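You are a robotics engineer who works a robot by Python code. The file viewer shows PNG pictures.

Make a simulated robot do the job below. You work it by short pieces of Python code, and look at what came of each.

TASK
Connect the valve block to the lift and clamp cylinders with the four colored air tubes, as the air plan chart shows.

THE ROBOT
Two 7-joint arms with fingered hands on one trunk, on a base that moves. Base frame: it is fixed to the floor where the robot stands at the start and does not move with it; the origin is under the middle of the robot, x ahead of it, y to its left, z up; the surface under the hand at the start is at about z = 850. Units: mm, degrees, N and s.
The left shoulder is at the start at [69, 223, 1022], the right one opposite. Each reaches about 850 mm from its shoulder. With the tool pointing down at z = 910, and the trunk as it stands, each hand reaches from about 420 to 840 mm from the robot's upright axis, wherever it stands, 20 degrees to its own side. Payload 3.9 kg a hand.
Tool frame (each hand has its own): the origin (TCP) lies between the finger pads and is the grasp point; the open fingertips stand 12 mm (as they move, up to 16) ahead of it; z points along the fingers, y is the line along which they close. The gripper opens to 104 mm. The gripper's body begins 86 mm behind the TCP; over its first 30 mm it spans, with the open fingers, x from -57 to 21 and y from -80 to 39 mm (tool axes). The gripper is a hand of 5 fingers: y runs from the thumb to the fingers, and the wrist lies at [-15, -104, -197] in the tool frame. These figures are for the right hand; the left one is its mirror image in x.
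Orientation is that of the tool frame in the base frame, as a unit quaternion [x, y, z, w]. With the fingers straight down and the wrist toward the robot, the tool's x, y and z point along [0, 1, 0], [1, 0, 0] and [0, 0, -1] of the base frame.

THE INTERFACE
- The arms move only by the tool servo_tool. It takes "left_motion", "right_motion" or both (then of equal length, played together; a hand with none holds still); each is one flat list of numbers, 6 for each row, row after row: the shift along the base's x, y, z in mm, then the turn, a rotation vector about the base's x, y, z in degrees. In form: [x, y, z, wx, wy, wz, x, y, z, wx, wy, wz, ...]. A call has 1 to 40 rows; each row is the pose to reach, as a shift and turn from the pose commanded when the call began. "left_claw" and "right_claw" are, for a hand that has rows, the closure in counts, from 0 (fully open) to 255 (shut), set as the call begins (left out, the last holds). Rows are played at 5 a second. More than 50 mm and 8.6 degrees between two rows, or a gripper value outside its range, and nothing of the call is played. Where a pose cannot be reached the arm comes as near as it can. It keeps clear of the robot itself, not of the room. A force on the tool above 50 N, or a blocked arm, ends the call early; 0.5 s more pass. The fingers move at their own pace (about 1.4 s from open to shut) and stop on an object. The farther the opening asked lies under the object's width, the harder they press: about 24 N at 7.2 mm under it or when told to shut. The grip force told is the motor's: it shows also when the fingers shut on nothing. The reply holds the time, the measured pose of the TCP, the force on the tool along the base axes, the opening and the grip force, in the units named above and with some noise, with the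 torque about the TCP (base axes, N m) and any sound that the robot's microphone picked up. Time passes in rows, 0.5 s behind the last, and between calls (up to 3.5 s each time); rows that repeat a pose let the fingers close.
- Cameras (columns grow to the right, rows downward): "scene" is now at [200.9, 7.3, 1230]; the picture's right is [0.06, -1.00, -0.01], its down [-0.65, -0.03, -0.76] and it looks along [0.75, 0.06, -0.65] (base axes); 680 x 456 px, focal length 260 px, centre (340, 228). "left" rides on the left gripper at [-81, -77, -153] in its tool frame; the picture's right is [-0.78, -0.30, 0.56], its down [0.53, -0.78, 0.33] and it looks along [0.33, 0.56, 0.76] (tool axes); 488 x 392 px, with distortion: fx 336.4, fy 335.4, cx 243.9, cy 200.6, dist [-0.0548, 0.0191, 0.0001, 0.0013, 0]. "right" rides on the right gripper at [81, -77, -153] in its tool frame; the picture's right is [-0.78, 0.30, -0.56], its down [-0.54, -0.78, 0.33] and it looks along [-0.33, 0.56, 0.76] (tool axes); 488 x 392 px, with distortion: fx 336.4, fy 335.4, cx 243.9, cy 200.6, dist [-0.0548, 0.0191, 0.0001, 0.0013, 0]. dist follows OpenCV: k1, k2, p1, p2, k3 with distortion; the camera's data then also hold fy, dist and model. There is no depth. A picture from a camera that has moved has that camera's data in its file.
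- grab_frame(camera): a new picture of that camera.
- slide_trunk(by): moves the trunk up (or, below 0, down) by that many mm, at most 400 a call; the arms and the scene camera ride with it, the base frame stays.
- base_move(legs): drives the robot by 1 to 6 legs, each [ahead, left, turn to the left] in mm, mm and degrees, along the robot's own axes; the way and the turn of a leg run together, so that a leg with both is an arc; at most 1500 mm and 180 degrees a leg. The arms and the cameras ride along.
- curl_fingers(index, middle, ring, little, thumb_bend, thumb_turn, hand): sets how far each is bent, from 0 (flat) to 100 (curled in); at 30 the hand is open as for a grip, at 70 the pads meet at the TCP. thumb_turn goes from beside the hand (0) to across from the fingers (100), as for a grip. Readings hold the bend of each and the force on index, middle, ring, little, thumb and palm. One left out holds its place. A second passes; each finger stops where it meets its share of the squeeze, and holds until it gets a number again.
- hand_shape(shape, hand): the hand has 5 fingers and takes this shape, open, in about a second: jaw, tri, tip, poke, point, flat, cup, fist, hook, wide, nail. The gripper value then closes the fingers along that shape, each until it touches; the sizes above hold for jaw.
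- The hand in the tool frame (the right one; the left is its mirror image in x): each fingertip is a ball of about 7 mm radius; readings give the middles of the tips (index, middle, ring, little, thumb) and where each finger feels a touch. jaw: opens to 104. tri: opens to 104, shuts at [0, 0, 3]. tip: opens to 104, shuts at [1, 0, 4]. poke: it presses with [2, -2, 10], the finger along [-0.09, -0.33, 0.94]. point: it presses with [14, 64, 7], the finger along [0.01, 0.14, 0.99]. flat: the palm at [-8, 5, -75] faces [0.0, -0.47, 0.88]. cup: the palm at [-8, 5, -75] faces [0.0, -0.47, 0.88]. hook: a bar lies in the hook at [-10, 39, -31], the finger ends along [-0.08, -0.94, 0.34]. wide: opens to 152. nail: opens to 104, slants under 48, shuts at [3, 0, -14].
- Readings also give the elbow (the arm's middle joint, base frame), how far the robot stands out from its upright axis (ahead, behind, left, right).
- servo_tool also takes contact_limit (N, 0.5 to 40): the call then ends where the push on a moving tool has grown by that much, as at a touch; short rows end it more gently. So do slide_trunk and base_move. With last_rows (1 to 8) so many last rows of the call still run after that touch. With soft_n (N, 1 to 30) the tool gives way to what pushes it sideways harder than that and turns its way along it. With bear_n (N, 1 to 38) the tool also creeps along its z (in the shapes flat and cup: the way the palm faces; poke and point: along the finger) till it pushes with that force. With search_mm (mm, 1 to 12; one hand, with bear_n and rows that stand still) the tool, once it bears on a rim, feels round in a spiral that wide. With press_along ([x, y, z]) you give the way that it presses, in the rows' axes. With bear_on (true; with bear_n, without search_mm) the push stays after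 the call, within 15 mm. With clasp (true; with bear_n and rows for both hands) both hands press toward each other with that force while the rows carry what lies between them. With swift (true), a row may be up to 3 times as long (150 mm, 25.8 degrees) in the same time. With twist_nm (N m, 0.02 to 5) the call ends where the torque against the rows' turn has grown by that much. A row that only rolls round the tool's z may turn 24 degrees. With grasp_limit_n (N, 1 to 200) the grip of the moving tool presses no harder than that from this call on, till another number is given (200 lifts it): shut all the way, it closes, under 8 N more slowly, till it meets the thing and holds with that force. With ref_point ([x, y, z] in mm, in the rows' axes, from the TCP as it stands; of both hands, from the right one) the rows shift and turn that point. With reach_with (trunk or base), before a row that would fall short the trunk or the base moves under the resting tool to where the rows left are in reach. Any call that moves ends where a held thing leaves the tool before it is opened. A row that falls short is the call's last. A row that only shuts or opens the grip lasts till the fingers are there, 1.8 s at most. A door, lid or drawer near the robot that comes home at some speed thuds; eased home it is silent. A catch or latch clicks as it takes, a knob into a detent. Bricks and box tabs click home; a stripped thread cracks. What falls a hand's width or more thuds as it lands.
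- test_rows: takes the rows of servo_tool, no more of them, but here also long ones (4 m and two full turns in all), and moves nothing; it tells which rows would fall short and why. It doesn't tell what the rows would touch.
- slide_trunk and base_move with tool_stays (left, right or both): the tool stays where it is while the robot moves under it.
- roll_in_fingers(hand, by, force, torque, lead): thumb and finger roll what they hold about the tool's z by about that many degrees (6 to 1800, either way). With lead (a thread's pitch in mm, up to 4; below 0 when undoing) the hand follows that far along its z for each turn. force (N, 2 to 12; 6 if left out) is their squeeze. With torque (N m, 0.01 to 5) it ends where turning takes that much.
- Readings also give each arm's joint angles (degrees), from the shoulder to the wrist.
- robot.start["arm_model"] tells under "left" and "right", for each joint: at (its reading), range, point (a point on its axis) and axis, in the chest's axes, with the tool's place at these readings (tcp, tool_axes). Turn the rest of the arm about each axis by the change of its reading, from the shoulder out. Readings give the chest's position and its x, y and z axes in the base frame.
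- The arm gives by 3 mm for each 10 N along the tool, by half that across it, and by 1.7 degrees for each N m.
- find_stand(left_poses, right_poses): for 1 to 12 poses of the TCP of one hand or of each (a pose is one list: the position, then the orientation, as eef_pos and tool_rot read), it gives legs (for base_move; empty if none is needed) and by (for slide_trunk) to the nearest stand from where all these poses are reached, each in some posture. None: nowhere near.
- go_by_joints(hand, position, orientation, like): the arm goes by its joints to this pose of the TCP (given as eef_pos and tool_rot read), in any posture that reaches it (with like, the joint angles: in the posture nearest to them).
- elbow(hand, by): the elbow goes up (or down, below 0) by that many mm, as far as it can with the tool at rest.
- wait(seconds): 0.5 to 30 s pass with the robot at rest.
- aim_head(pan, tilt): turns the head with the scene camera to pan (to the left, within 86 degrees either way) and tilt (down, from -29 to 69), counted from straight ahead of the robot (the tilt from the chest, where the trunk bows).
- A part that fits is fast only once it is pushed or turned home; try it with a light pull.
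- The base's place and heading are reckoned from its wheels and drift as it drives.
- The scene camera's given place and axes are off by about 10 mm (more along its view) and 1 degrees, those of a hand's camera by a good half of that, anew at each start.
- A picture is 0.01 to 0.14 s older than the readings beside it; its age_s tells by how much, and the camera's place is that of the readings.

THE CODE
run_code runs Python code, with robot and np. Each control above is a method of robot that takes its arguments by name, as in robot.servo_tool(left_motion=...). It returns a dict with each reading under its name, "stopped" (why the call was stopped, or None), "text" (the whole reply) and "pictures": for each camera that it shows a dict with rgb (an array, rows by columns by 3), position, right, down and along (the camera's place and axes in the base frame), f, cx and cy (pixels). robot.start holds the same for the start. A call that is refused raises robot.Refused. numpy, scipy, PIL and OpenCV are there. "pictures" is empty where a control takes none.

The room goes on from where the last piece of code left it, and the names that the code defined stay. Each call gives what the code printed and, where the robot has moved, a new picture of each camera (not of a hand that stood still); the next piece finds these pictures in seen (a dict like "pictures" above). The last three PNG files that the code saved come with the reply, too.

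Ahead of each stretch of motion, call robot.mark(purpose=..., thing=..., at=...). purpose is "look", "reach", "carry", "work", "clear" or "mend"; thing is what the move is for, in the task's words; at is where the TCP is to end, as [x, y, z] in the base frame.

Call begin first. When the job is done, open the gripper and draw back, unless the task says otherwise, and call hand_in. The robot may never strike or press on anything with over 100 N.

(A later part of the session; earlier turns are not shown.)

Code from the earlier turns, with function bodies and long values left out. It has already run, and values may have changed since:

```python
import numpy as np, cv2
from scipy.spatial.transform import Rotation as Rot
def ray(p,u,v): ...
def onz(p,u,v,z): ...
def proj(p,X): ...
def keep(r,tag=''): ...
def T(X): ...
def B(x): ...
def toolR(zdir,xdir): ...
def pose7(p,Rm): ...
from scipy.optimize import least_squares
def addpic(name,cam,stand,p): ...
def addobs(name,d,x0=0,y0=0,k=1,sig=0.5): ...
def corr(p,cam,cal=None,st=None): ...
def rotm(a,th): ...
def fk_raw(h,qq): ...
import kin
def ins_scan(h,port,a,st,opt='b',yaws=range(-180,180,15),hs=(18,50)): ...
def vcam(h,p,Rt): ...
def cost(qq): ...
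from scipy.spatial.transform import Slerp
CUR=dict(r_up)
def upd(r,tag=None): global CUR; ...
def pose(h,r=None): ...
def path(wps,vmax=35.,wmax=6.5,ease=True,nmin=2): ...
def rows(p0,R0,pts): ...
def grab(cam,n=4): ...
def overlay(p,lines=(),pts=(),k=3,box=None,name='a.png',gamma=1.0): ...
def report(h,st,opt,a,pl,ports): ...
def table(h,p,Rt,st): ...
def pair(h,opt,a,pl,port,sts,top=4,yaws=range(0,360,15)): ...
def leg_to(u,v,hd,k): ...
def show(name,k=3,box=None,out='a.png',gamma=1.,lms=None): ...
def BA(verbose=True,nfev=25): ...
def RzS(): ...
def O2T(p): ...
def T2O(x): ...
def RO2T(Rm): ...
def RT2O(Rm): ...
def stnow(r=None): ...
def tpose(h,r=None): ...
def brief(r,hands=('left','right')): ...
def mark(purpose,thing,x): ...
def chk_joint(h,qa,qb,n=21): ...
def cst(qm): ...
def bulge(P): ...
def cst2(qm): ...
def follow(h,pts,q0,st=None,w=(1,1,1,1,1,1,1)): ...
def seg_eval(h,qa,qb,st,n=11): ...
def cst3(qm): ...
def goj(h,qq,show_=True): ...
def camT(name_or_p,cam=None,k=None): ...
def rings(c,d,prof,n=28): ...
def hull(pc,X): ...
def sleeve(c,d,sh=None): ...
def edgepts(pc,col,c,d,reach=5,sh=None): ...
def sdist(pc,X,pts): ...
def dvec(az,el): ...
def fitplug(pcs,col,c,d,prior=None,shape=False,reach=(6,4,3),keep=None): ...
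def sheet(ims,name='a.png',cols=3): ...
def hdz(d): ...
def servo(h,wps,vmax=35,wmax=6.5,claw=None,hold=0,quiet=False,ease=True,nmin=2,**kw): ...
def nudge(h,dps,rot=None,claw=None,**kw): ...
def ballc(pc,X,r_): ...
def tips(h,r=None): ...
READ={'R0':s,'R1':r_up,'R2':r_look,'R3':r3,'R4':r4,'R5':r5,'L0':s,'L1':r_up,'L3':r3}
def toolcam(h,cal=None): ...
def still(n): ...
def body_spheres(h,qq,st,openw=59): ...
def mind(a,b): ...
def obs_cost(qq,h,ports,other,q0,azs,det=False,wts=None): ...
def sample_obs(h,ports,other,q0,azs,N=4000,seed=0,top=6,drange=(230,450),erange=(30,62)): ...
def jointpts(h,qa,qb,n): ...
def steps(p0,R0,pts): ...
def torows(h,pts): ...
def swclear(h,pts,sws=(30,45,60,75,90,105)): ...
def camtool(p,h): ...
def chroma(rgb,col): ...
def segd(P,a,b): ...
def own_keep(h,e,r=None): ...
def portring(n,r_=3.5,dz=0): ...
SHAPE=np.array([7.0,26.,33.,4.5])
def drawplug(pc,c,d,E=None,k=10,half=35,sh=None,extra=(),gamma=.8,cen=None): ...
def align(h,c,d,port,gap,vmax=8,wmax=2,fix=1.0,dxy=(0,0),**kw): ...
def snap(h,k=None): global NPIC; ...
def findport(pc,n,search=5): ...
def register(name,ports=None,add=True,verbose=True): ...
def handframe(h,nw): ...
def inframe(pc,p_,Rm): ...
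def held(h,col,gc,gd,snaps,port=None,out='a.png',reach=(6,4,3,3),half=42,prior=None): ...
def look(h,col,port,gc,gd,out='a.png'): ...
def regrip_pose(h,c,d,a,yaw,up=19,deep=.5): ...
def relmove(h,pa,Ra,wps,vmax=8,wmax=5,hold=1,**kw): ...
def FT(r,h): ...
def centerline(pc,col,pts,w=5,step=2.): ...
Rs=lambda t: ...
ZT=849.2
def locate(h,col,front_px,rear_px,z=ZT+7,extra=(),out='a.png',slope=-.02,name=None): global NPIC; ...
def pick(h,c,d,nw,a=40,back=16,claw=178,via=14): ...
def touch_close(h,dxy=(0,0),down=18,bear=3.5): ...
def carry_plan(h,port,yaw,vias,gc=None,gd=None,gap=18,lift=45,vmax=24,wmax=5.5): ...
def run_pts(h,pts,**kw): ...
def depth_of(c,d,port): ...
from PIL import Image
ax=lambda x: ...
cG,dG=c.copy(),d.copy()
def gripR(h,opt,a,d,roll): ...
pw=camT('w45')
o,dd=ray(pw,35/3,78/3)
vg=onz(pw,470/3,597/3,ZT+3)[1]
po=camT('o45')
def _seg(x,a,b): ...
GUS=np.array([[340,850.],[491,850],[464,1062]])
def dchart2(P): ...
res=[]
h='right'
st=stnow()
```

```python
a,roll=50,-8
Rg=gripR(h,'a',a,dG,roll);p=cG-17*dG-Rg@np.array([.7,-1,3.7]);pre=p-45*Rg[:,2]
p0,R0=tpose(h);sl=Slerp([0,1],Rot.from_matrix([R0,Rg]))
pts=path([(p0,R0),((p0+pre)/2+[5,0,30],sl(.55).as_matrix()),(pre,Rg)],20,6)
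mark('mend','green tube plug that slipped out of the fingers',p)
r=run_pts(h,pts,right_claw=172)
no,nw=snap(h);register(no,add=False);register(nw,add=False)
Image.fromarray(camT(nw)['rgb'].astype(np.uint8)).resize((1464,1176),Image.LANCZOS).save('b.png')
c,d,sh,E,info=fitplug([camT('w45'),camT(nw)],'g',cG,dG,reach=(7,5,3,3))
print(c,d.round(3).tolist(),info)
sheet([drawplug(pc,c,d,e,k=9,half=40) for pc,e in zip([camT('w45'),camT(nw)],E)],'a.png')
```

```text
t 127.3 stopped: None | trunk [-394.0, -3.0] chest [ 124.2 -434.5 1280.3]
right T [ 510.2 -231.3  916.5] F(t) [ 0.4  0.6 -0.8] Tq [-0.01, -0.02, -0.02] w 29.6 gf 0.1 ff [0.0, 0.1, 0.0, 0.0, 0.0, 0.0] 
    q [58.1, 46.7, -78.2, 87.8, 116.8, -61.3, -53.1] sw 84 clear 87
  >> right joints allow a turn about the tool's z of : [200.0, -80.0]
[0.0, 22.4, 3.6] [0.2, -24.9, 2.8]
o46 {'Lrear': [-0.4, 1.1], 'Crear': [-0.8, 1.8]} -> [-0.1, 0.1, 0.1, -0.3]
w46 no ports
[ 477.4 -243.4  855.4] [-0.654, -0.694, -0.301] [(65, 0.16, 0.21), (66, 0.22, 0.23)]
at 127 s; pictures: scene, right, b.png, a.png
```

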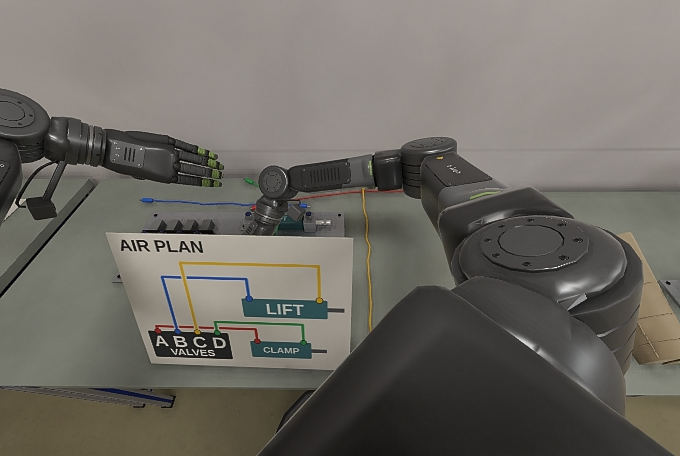

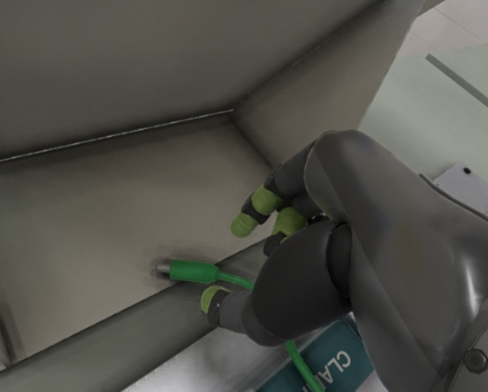

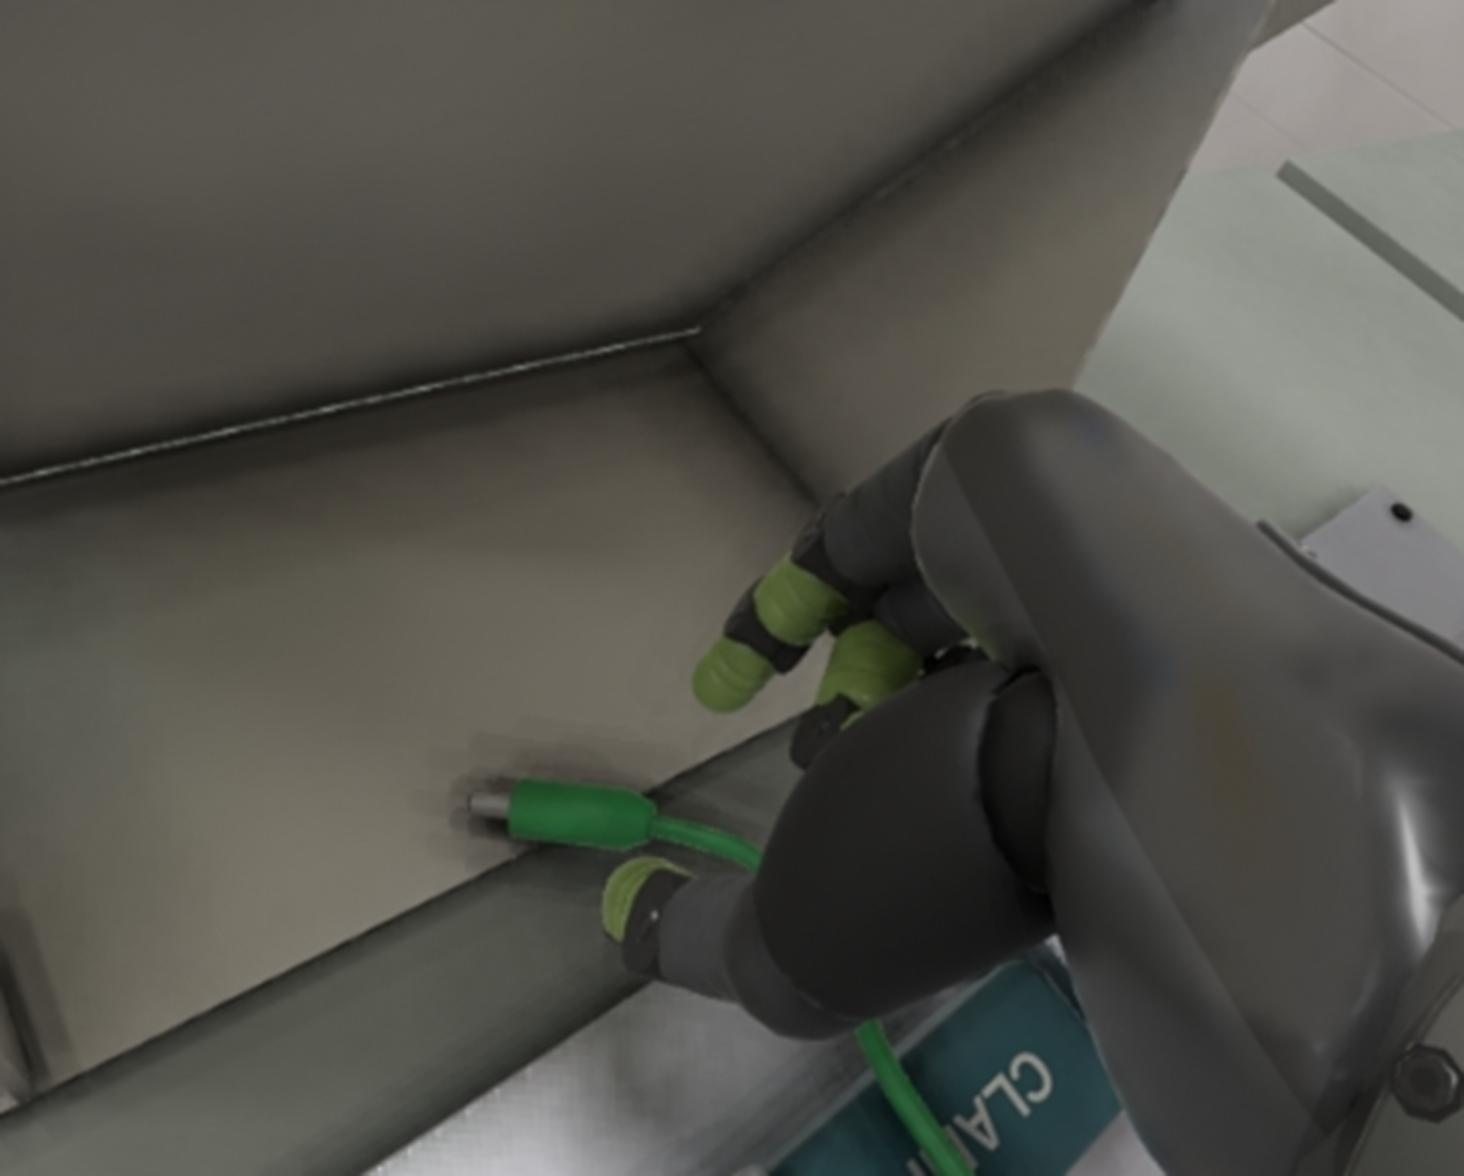

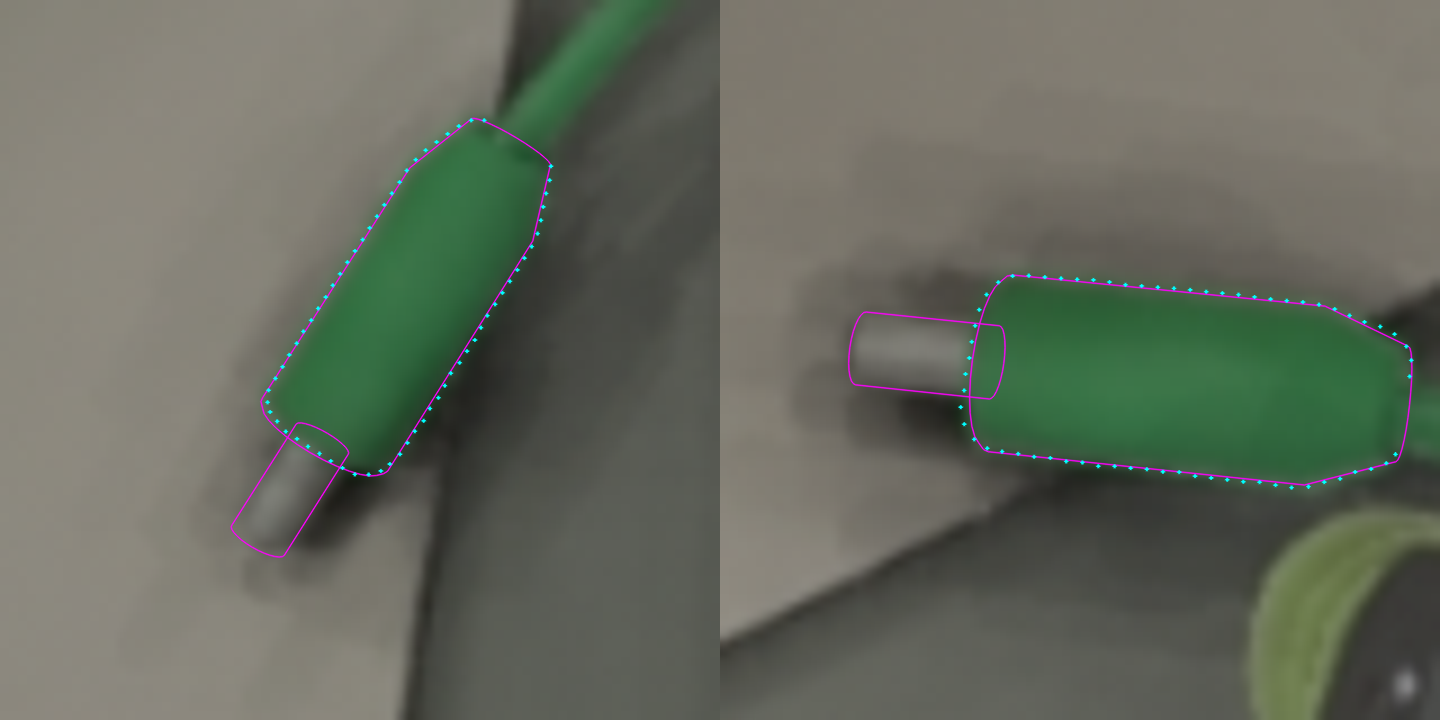

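```python
def fit2(pcs,col,c,d,sig=(1.0,2.5),n=3):
    """shared direction; each view gets its own small shift"""
    c=np.array(c,float);d=np.array(d,float);off=np.zeros((len(pcs),3))
    for it in range(n):
        E=[edgepts(pc,col,c+off[i],d,3,SHAPE) for i,pc in enumerate(pcs)];a=np.cross(d,[.3,.5,.81]);a/=np.linalg.norm(a);b=np.cross(d,a)
        def un(x):
            dd=d+a*x[3]/30+b*x[4]/30;return c+x[:3],dd/np.linalg.norm(dd),x[5:].reshape(-1,3)
        def res(x):
            cc,dd,o=un(x);return np.concatenate([(sdist(pc,sleeve(cc+o[i],dd,SHAPE),E[i]))/.4 for i,pc in enumerate(pcs)]+[(o/np.array(sig)[:,None]).ravel()*2])
        c,d,off=un(least_squares(res,np.r_[np.zeros(5),off.ravel()],loss='soft_l1').x)
    return c,d,off,E
pcs=[camT('w45'),camT('w46')]
c2,d2,off,E=fit2(pcs,'g',c,d);print(c2,d2.round(3).tolist(),off,'el',np.degrees(np.arcsin(d2[2])))
sheet([drawplug(pc,c2+o,d2,e,k=9,half=40) for pc,e,o in zip(pcs,E,off)],'a.png')
cG,dG=c2+off[1],d2
for a,roll in [(40,0),(45,0),(45,-5),(50,0),(50,5),(40,-5)]:
    Rg=gripR(h,'a',a,dG,roll);p=cG-18*dG-Rg@np.array([.7,-1,3.7]);p0,R0=handframe(h,nw)
    f=follow(h,path([(p0,R0),(p,Rg)],12,4),CUR[h+'_joint angles']);print(a,roll,'rot',round(np.degrees(Rot.from_matrix(Rg@R0.T).magnitude())),f[-1],'p',p)
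# foot plate edge and thickness from two views
print([onz(camT('w46'),x/3,y/3,ZT+3) for x,y in [(0,1107),(400,915),(800,712)]],[onz(camT('w46'),x/3,y/3,858) for x,y in [(370,1176),(640,988)]])
```

```text
[ 479.3 -244.7  858.2] [-0.658, -0.683, -0.316] [[ 0.1 -0.  -0. ]
 [-1.1  0.   0.3]] el -18.448393504989546
40 0 rot 11 [ 58.2  37.9 -82.8  79.8 111.4 -66.3 -55.5  84.3  61.7  47.7  22.1] p [ 490.7 -230.2  867.3]
45 0 rot 13 [ 58.6  35.3 -83.   74.2 114.8 -70.8 -56.3  84.3  51.1  56.5  17.2] p [ 490.9 -230.   867.1]
45 -5 rot 13 [ 57.6  35.3 -82.3  71.8 119.1 -71.9 -62.9  84.3  50.4  63.3  15.3] p [ 491.  -230.2  867.2]
50 0 rot 16 [ 58.8  32.4 -83.3  68.2 117.9 -75.4 -57.   84.3  39.5  57.7   7.4] p [ 491.1 -229.9  866.9]
50 5 rot 18 [ 59.7  32.4 -83.9  70.3 114.  -74.5 -50.7  84.3  40.2  53.    9.4] p [ 491.  -229.7  866.9]
40 -5 rot 11 [ 57.   38.1 -81.8  77.5 116.1 -67.1 -62.5  84.3  62.1  57.5  18.7] p [ 490.9 -230.4  867.4]
[array([ 484.5, -355.2,  852.2]), array([ 487.1, -277.7,  852.2]), array([ 488.6, -157.9,  852.2])] [array([ 531.3, -305.8,  858. ]), array([ 529.2, -242. ,  858. ])]
at 127 s; pictures: a.png
```

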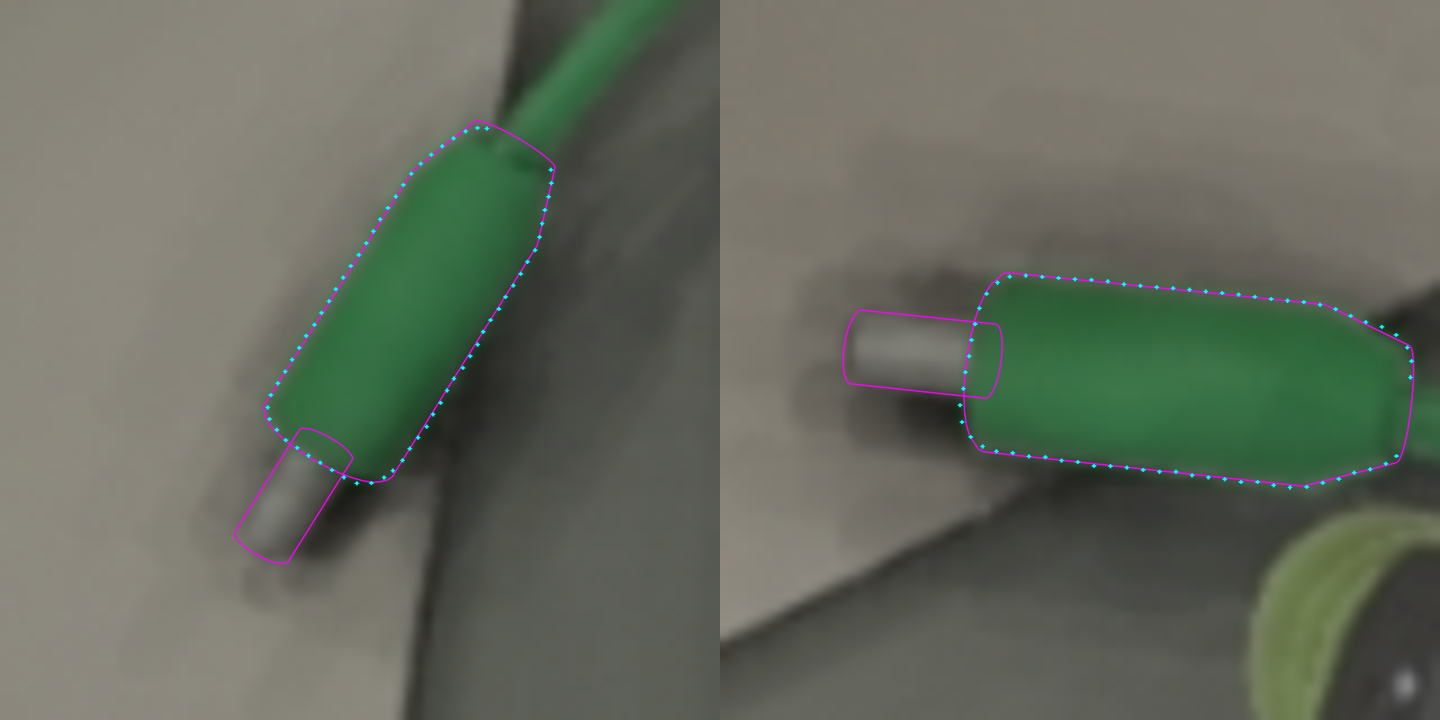

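```python
a=45;Rg=gripR(h,'a',a,dG,0);nn=Rg@np.array([-np.sin(np.radians(a)),0,np.cos(np.radians(a))])
pG=cG-18*dG-Rg@np.array([.6,-1.3,3.7])+1.0*nn;p0,R0=handframe(h,nw)
wps=[(pG-14*nn*.5-8*Rg[:,2],Rg),(pG,Rg)]
r=relmove(h,p0,R0,wps,vmax=8,wmax=3,hold=1,contact_limit=2.5)
no,nw=snap(h);register(nw,add=False)
p_,R_=handframe(h,nw);print(p_,pG)
pcs=[camT('w45'),camT('w46'),camT(nw)]
c2,d2,off,E=fit2(pcs,'g',cG,dG,sig=(1,2.5,2.5));print(c2,d2.round(3).tolist(),off)
gc,gd=(c2+off[2]-p_)@R_,d2@R_;print('in hand',gc,gd.round(3).tolist(),'pinch pt',gc-18*gd,r['right_fingertips'])
sheet([drawplug(pc,c2+o,d2,e,k=9,half=40) for pc,e,o in list(zip(pcs,E,off))[1:]],'a.png')
```

```text
t 130.0 stopped: None | trunk [-394.0, -3.0] chest [ 124.  -433.3 1278.1]
right T [ 492.1 -230.5  866.9] F(t) [0.1 0.4 0. ] Tq [0.0, -0.01, 0.02] w 29.6 gf 0.0 ff [0.0, 0.1, 0.0, 0.0, 0.0, 0.1] 
    q [59.1, 36.0, -83.8, 75.2, 115.5, -70.0, -56.5] sw 85 clear 52
  >> right joints allow a turn about the tool's z of : [230.0, -70.0]
w47 no ports
[ 492.2 -230.5  865.2] [ 490.8 -229.7  866.2]
[ 479.4 -245.2  858.2] [-0.644, -0.705, -0.298] [[ 0.1  0.2  0. ]
 [-1.   0.2  0.5]
 [ 0.1 -2.8 -0.5]]
in hand [15.9 -3.  16.2] [0.723, -0.027, 0.69] pinch pt [ 2.9 -2.5  3.8] [[0.0, 22.4, 3.6], [-8.9, -3.8, -47.4], [-25.5, -7.4, -54.6], [-35.6, -7.9, -61.5], [0.2, -24.9, 2.8]]
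at 131 s; pictures: scene, right, a.png
```

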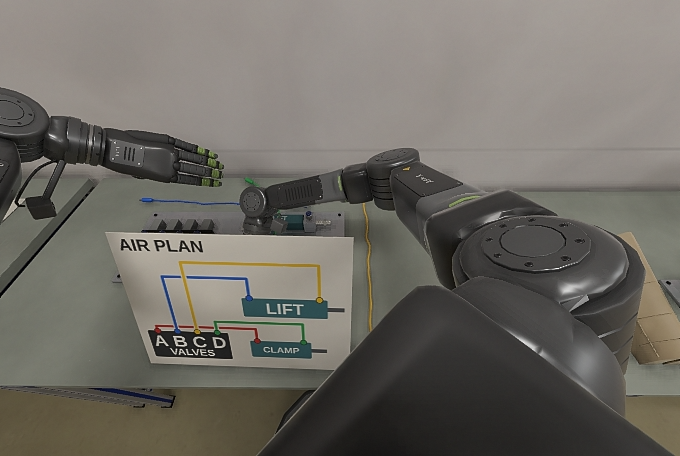

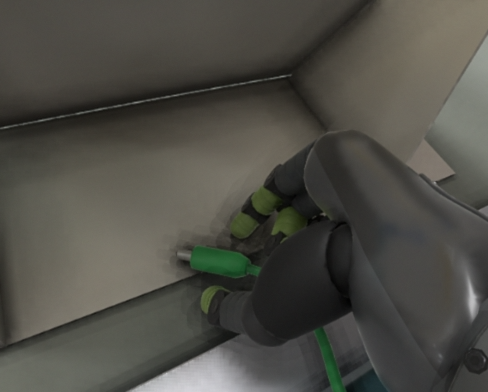

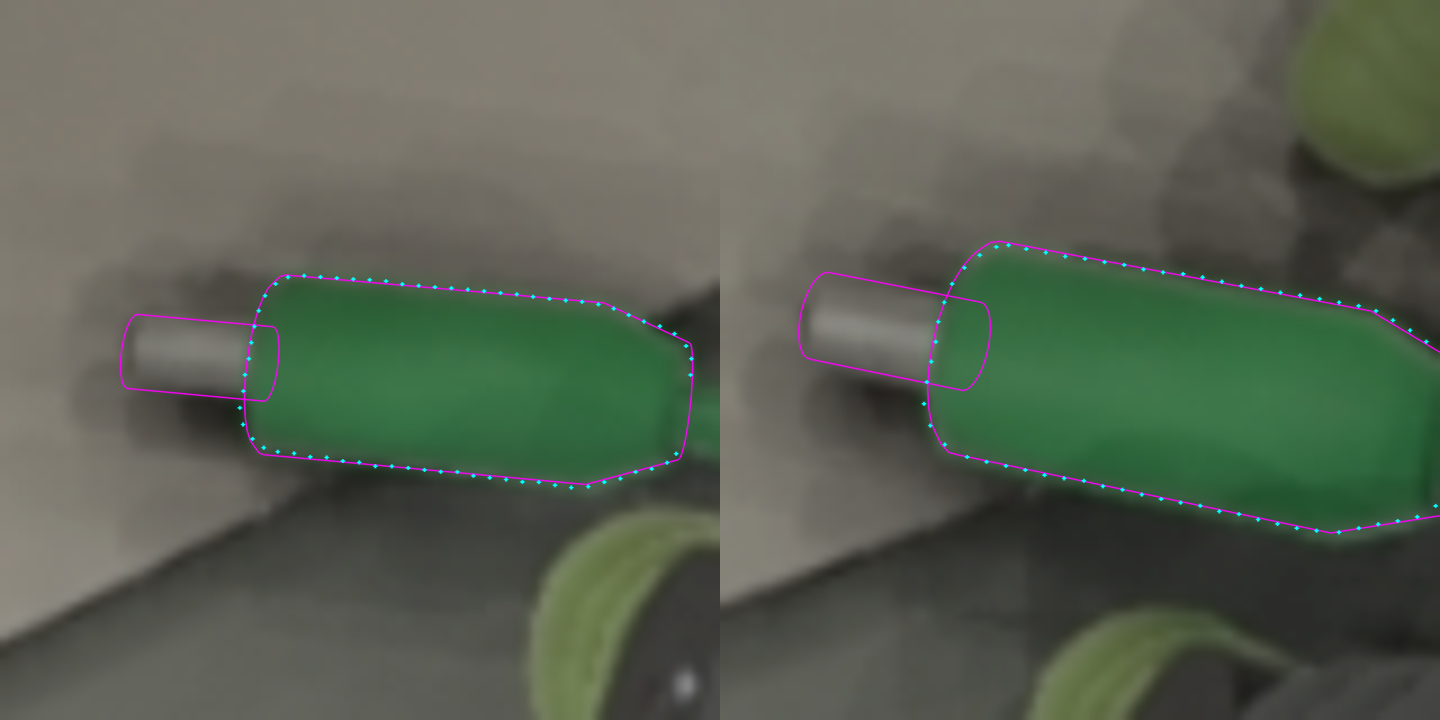

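```python
r=nudge(h,still(5),claw=255,grasp_limit_n=12);print(r['right_fingertips'][0],r['right_fingertips'][4])
no,nw=snap(h)
gc,gd,c,d=held(h,'g',gc,gd,[(None,nw)],out='a.png')
def grip_offset(h,gc,gd,r=None):
    r=r or CUR;f=np.array(r[h+'_fingertips']);n=np.array([0,0,1.])-gd*gd[2];n[1]=0;n/=np.linalg.norm(n)
    print('outward of index %.1f, of thumb %.1f; pinch %.1f behind the front'%((gc-f[0])@n,(gc-f[4])@n,(gc-(f[0]+f[4])/2)@gd))
grip_offset(h,gc,gd)
```

```text
t 132.8 stopped: None | trunk [-394.0, -3.0] chest [ 123.9 -433.4 1278.1]
right T [ 492.1 -230.4  867.1] F(t) [ 0.3 -0.7  0. ] Tq [-0.01, 0.01, 0.01] w 0.0 gf 5.3 ff [0.1, 0.0, 0.1, 0.0, 0.0, 0.1] 
    q [59.1, 36.0, -83.8, 75.3, 115.5, -69.9, -56.4] sw 85 clear 53
  >> left_mean force : [0.06, 0.0, 0.04]
  >> right_mean force : [-0.08, -0.02, 0.08]
  >> right joints allow a turn about the tool's z of : [230.0, -70.0]
[1.9, 2.7, 3.9] [-0.1, -7.0, 2.6]
in hand [15.9 -3.  16.2] [0.723, -0.027, 0.69] [] 
front [ 479.5 -248.   857.6] dir [-0.644, -0.705, -0.298] tilt 72.7 tcp(cam)-tcp(read) [ 0.2 -0.1 -1.9]
outward of index -0.7, of thumb -1.1; pinch 19.8 behind the front
at 133 s; pictures: scene, right, a.png
```

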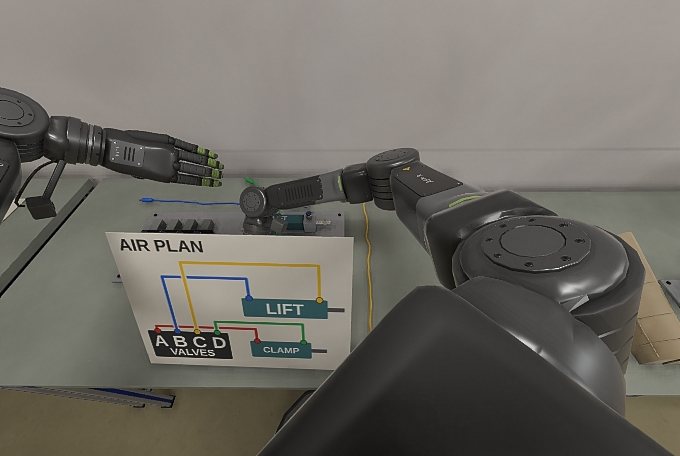

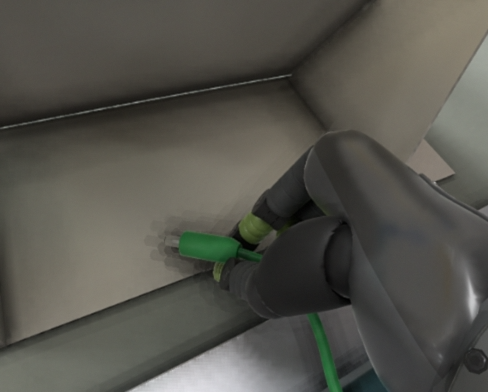

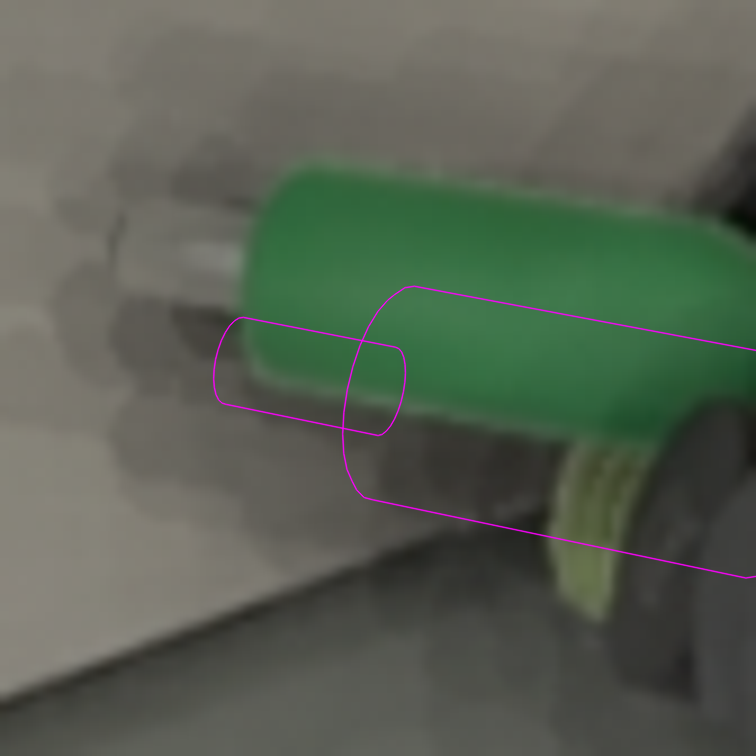

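```python
pw=camT(nw);p_,R_=handframe(h,nw)
Image.fromarray(pw['rgb'].astype(np.uint8)).crop((130,170,330,330)).resize((1400,1120),Image.LANCZOS).point(lambda v:int(255*(v/255)**.7)).save('b.png')
pc=inframe(pw,p_,R_)
g1,g2,sh,E,inf=fitplug([pc],'g',gc+np.array([10,0,-4.]),gd,reach=(8,6,4,3,3));print(g1,g2.round(3).tolist(),inf);grip_offset(h,g1,g2);print(p_+R_@g1,R_@g2)
sheet([drawplug(pc,g1,g2,E[0],k=9,half=50)],'a.png')
ims=[]
for n in ['o45','o44']:
    po=camT(n);pp,RR=handframe(h,'w'+n[1:]);f=np.array(READ[n]['right_fingertips']);X=pp+f[[0,4]]@RR.T;u=proj(po,X);cx,cy=u.mean(0).astype(int)
    im=np.array(Image.fromarray(po['rgb'].astype(np.uint8)).crop((cx-35,cy-35,cx+35,cy+35)).resize((700,700),Image.LANCZOS))
    for x,uu in zip(X,u):
        q_=((uu-[cx-35,cy-35]+.5)*10).astype(int);cv2.circle(im,tuple(q_.tolist()),int(7*po['f']/np.linalg.norm(x-po['position'])*10),(255,0,255),1);cv2.circle(im,tuple(q_.tolist()),3,(255,0,255),-1)
    ims.append(im);print(n,(po['position']-pp)@RR/np.linalg.norm(po['position']-pp))
Image.fromarray(np.hstack(ims)).save('c.png')
```

```text
[26.4 -2.3  9.1] [0.545, 0.051, 0.837] [(67, 0.01, 0.37)]
outward of index -17.6, of thumb -18.6; pinch 18.7 behind the front
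[ 474.7 -252.1  868.7] [-0.6 -0.6 -0.5]
o45 [0.8 0.6 0.1]
o44 [0.8 0.6 0.1]
at 133 s; pictures: b.png, a.png, c.png
```

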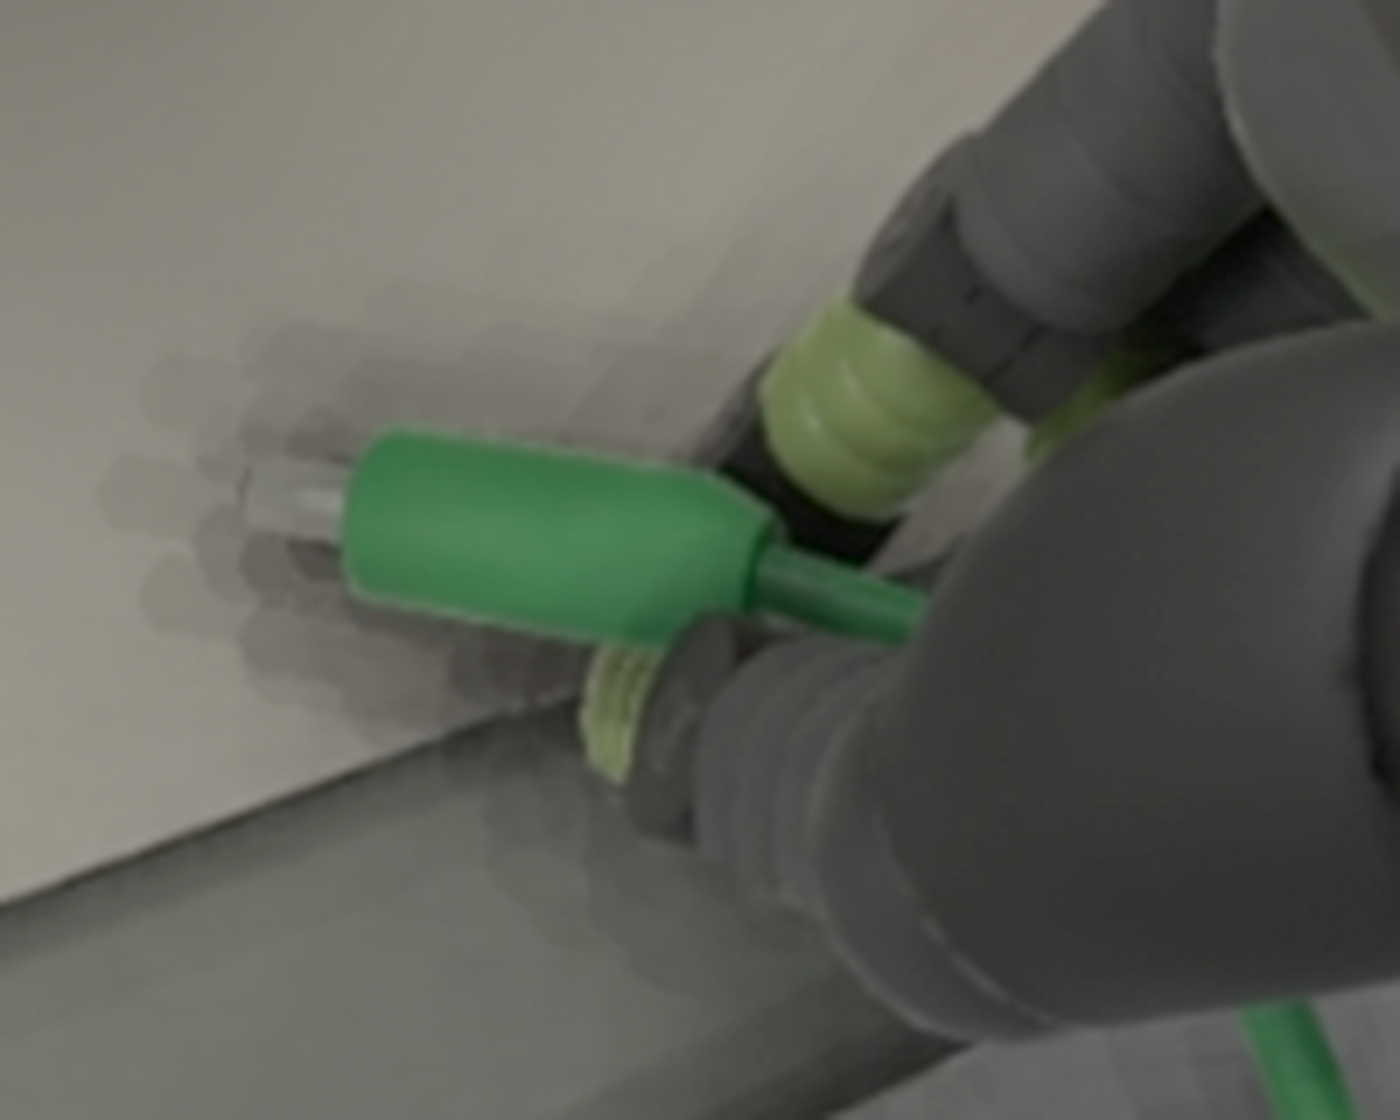

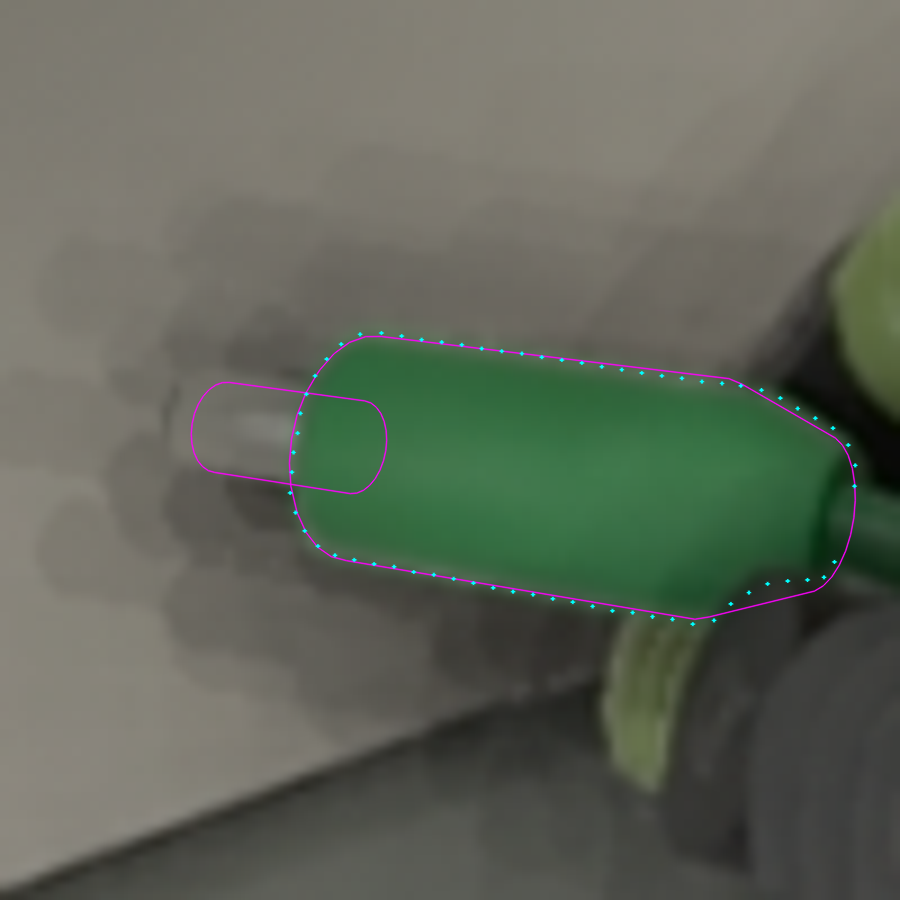

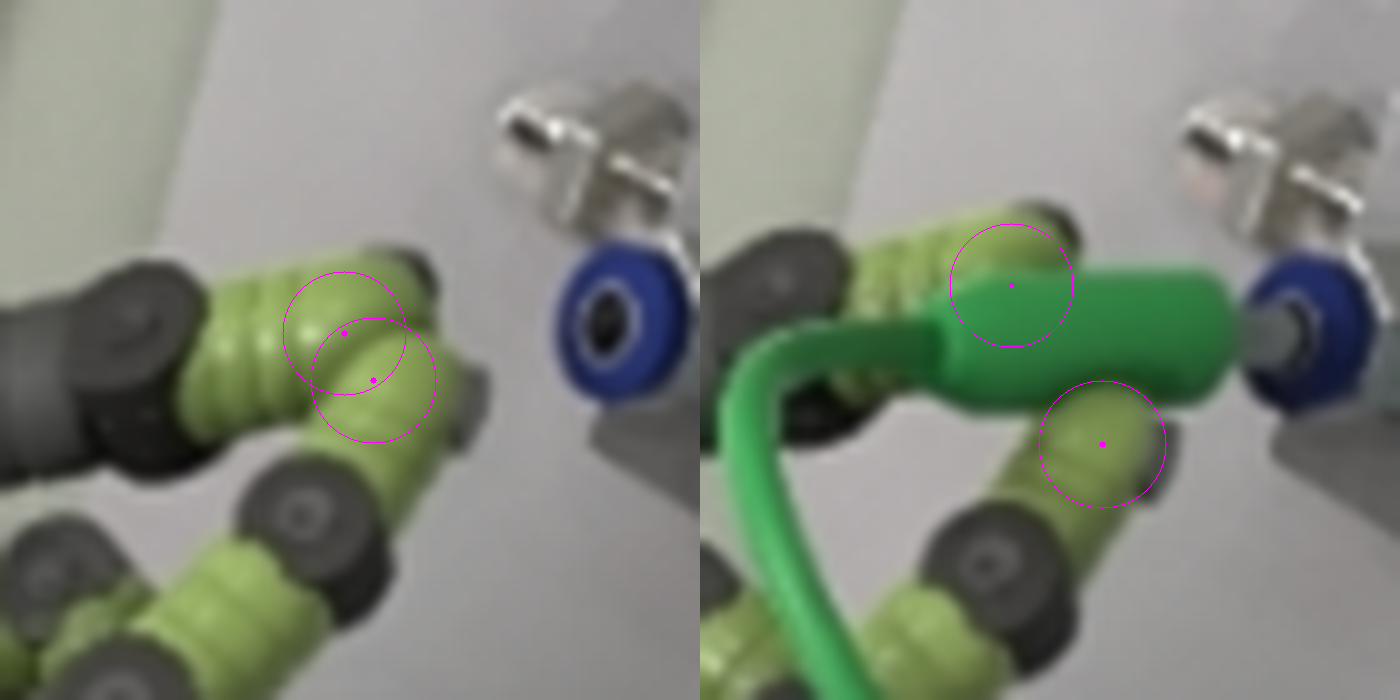

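```python
up=-nn*4.0
r=nudge(h,[up*.3,up*.7,up,up,up],claw=176)
no,nw=snap(h)
p_,R_=handframe(h,nw);pw=camT(nw)
Image.fromarray(pw['rgb'].astype(np.uint8)).crop((130,170,330,330)).resize((1400,1120),Image.LANCZOS).point(lambda v:int(255*(v/255)**.7)).save('b.png')
g1,g2,sh,E,inf=fitplug([inframe(pw,p_,R_)],'g',gc+np.array([-2,0,3.]),gd,reach=(10,7,4,3,3));print(g1,g2.round(3).tolist(),inf);grip_offset(h,g1,g2);print(p_,p_+R_@g1,(R_@g2).round(3).tolist())
p7,R7=handframe(h,'w47');k1,k2,sh,E7,inf=fitplug([inframe(camT('w47'),p7,R7)],'g',gc,gd,reach=(4,3,3));print('before',k1,k2.round(3).tolist(),inf);grip_offset(h,k1,k2);print(p7,p7+R7@k1,(R7@k2).round(3).tolist())
sheet([drawplug(inframe(pw,p_,R_),g1,g2,E[0],k=9,half=45),drawplug(inframe(camT('w47'),p7,R7),k1,k2,E7[0],k=9,half=45)],'a.png')
```

```text
t 134.4 stopped: None | trunk [-394.0, -3.0] chest [ 123.9 -433.4 1278.1]
right T [ 491.  -230.8  871. ] F(t) [-0.2 -0.6 -0.1] Tq [0.0, 0.0, 0.01] w 33.0 gf 0.1 ff [0.0, 0.0, 0.0, 0.1, 0.0, 0.1] 
    q [59.3, 36.5, -83.7, 76.2, 115.4, -70.0, -55.8] sw 85 clear 55
  >> left_mean force : [-0.03, -0.06, -0.21]
  >> right_mean force : [0.24, -0.26, -0.18]
  >> right joints allow a turn about the tool's z of : [230.0, -100.0]
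[18.3 -6.8 19.7] [0.529, 0.026, 0.848] [(66, -0.01, 0.09)]
outward of index -7.0, of thumb -7.1; pinch 23.1 behind the front
[ 492.1 -231.3  869. ] [ 479.5 -254.   859.4] [-0.61, -0.593, -0.527]
before [15.4 -4.1 13.7] [0.535, 0.073, 0.841] [(66, -0.01, 0.15)]
outward of index -7.5, of thumb -7.6; pinch 16.4 behind the front
[ 492.2 -230.5  865.2] [ 481.3 -247.6  859.7] [-0.646, -0.562, -0.517]
at 134 s; pictures: scene, right, b.png, a.png
```

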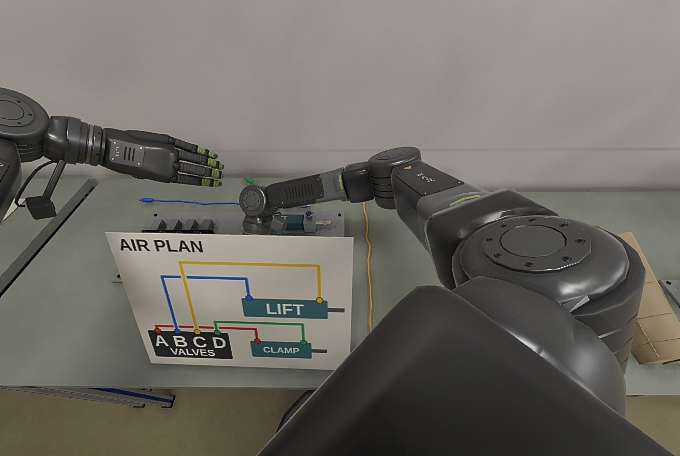

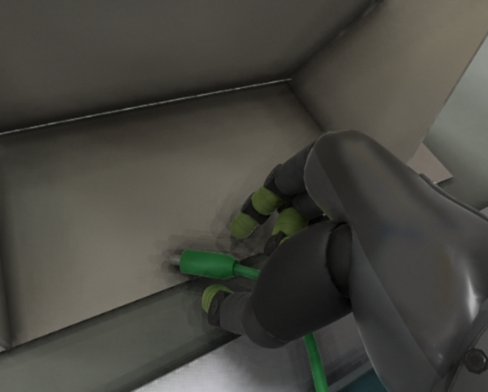

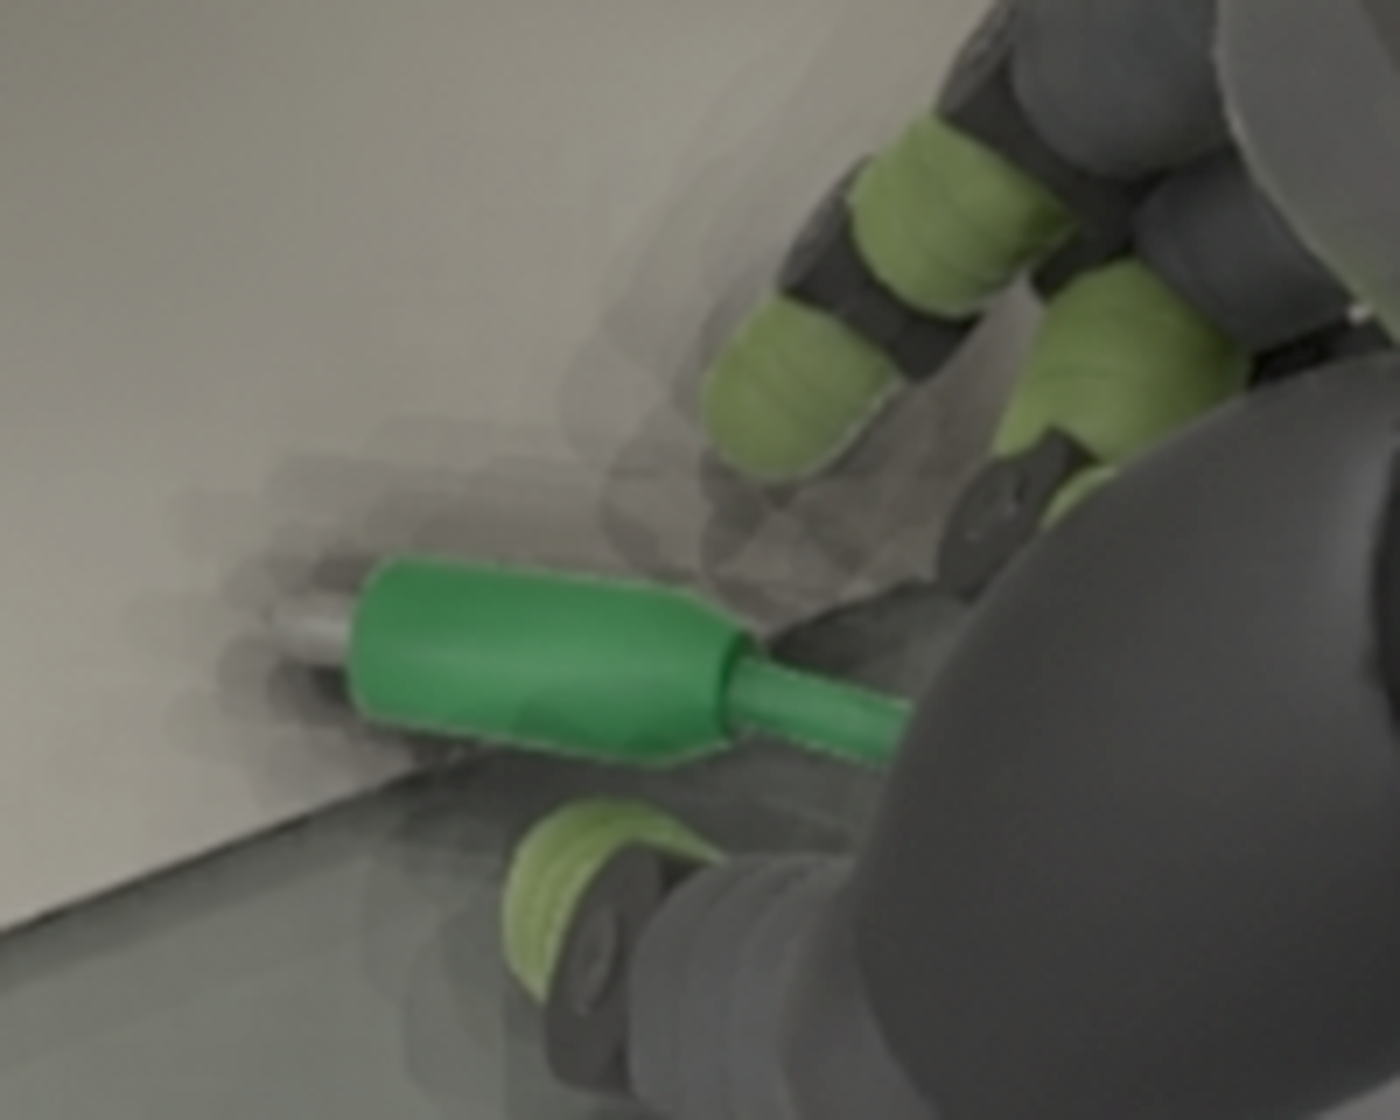

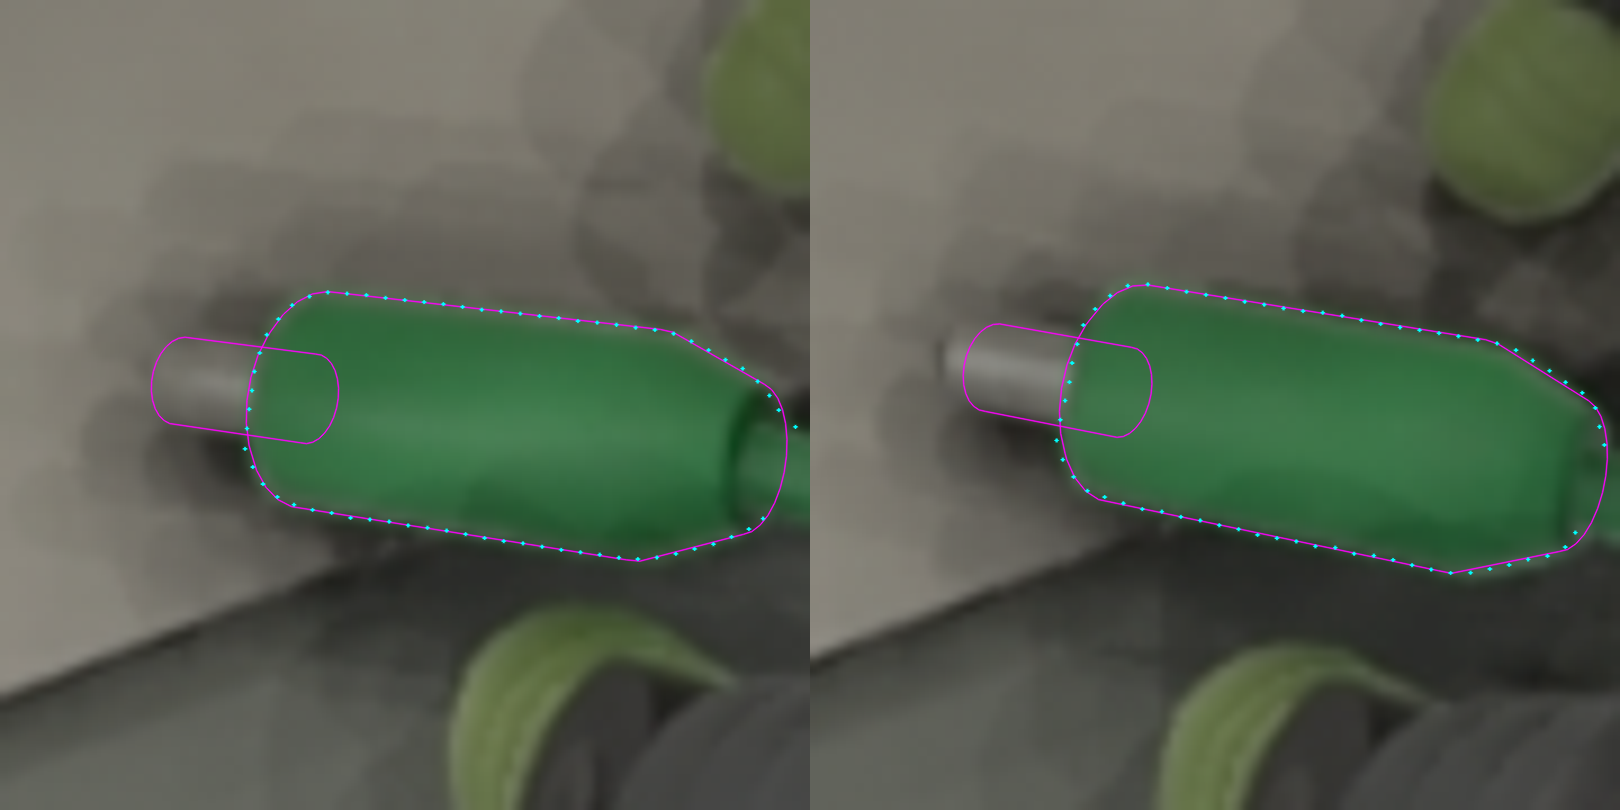

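```python
pcn=inframe(pw,p_,R_)
def ring(c,d,s,r):
    a=np.cross(d,[.3,.5,.81]);a/=np.linalg.norm(a);b=np.cross(d,a);t=np.linspace(0,2*np.pi,60)[:,None];return c+s*d+r*(np.cos(t)*a+np.sin(t)*b)
ims=[]
pcb=dict(pcn);pcb['rgb']=(255*(pcn['rgb']/255.)**.7).astype(np.uint8)
for el in (-22,-27,-32,-37):
    k1,k2,sh,E_,inf=fitplug([pcn],'g',g1,g2,reach=(3,3),prior=lambda c,d:[((R_@d)[2]-np.sin(np.radians(el)))/.002])
    print(el,k1,k2.round(3).tolist(),inf,p_+R_@k1,'tip low %.1f'%((p_+R_@(k1+11*k2))[2]-2.9*np.cos(np.radians(el))));grip_offset(h,k1,k2)
    ims.append(drawplug(pcb,k1,k2,E_[0],k=9,half=42,extra=[(ring(k1,k2,-33,4.5),(255,255,0)),(ring(k1,k2,-33,3),(255,128,0))]))
Image.fromarray(np.vstack([np.hstack([np.array(i)[200:560] for i in ims[:2]]),np.hstack([np.array(i)[200:560] for i in ims[2:]])])).save('a.png')
```

```text
-22 [18.5 -6.1 22.2] [0.665, -0.054, 0.745] [(65, 0.14, 0.25)] [ 478.1 -254.5  857.2] tip low 850.4
outward of index -1.4, of thumb -1.3; pinch 26.5 behind the front
-27 [18.3 -6.4 21. ] [0.598, -0.014, 0.801] [(66, 0.08, 0.13)] [ 478.8 -254.3  858.2] tip low 850.6
outward of index -4.3, of thumb -4.3; pinch 25.0 behind the front
-32 [18.3 -6.8 19.6] [0.526, 0.028, 0.85] [(66, -0.01, 0.09)] [ 479.6 -254.   859.5] tip low 851.2
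outward of index -7.1, of thumb -7.2; pinch 23.0 behind the front
-37 [18.5 -7.7 17. ] [0.447, 0.067, 0.892] [(66, -0.1, 0.24)] [ 480.9 -253.9  861.9] tip low 853.0
outward of index -10.3, of thumb -10.5; pinch 19.7 behind the front
at 134 s; pictures: a.png
```

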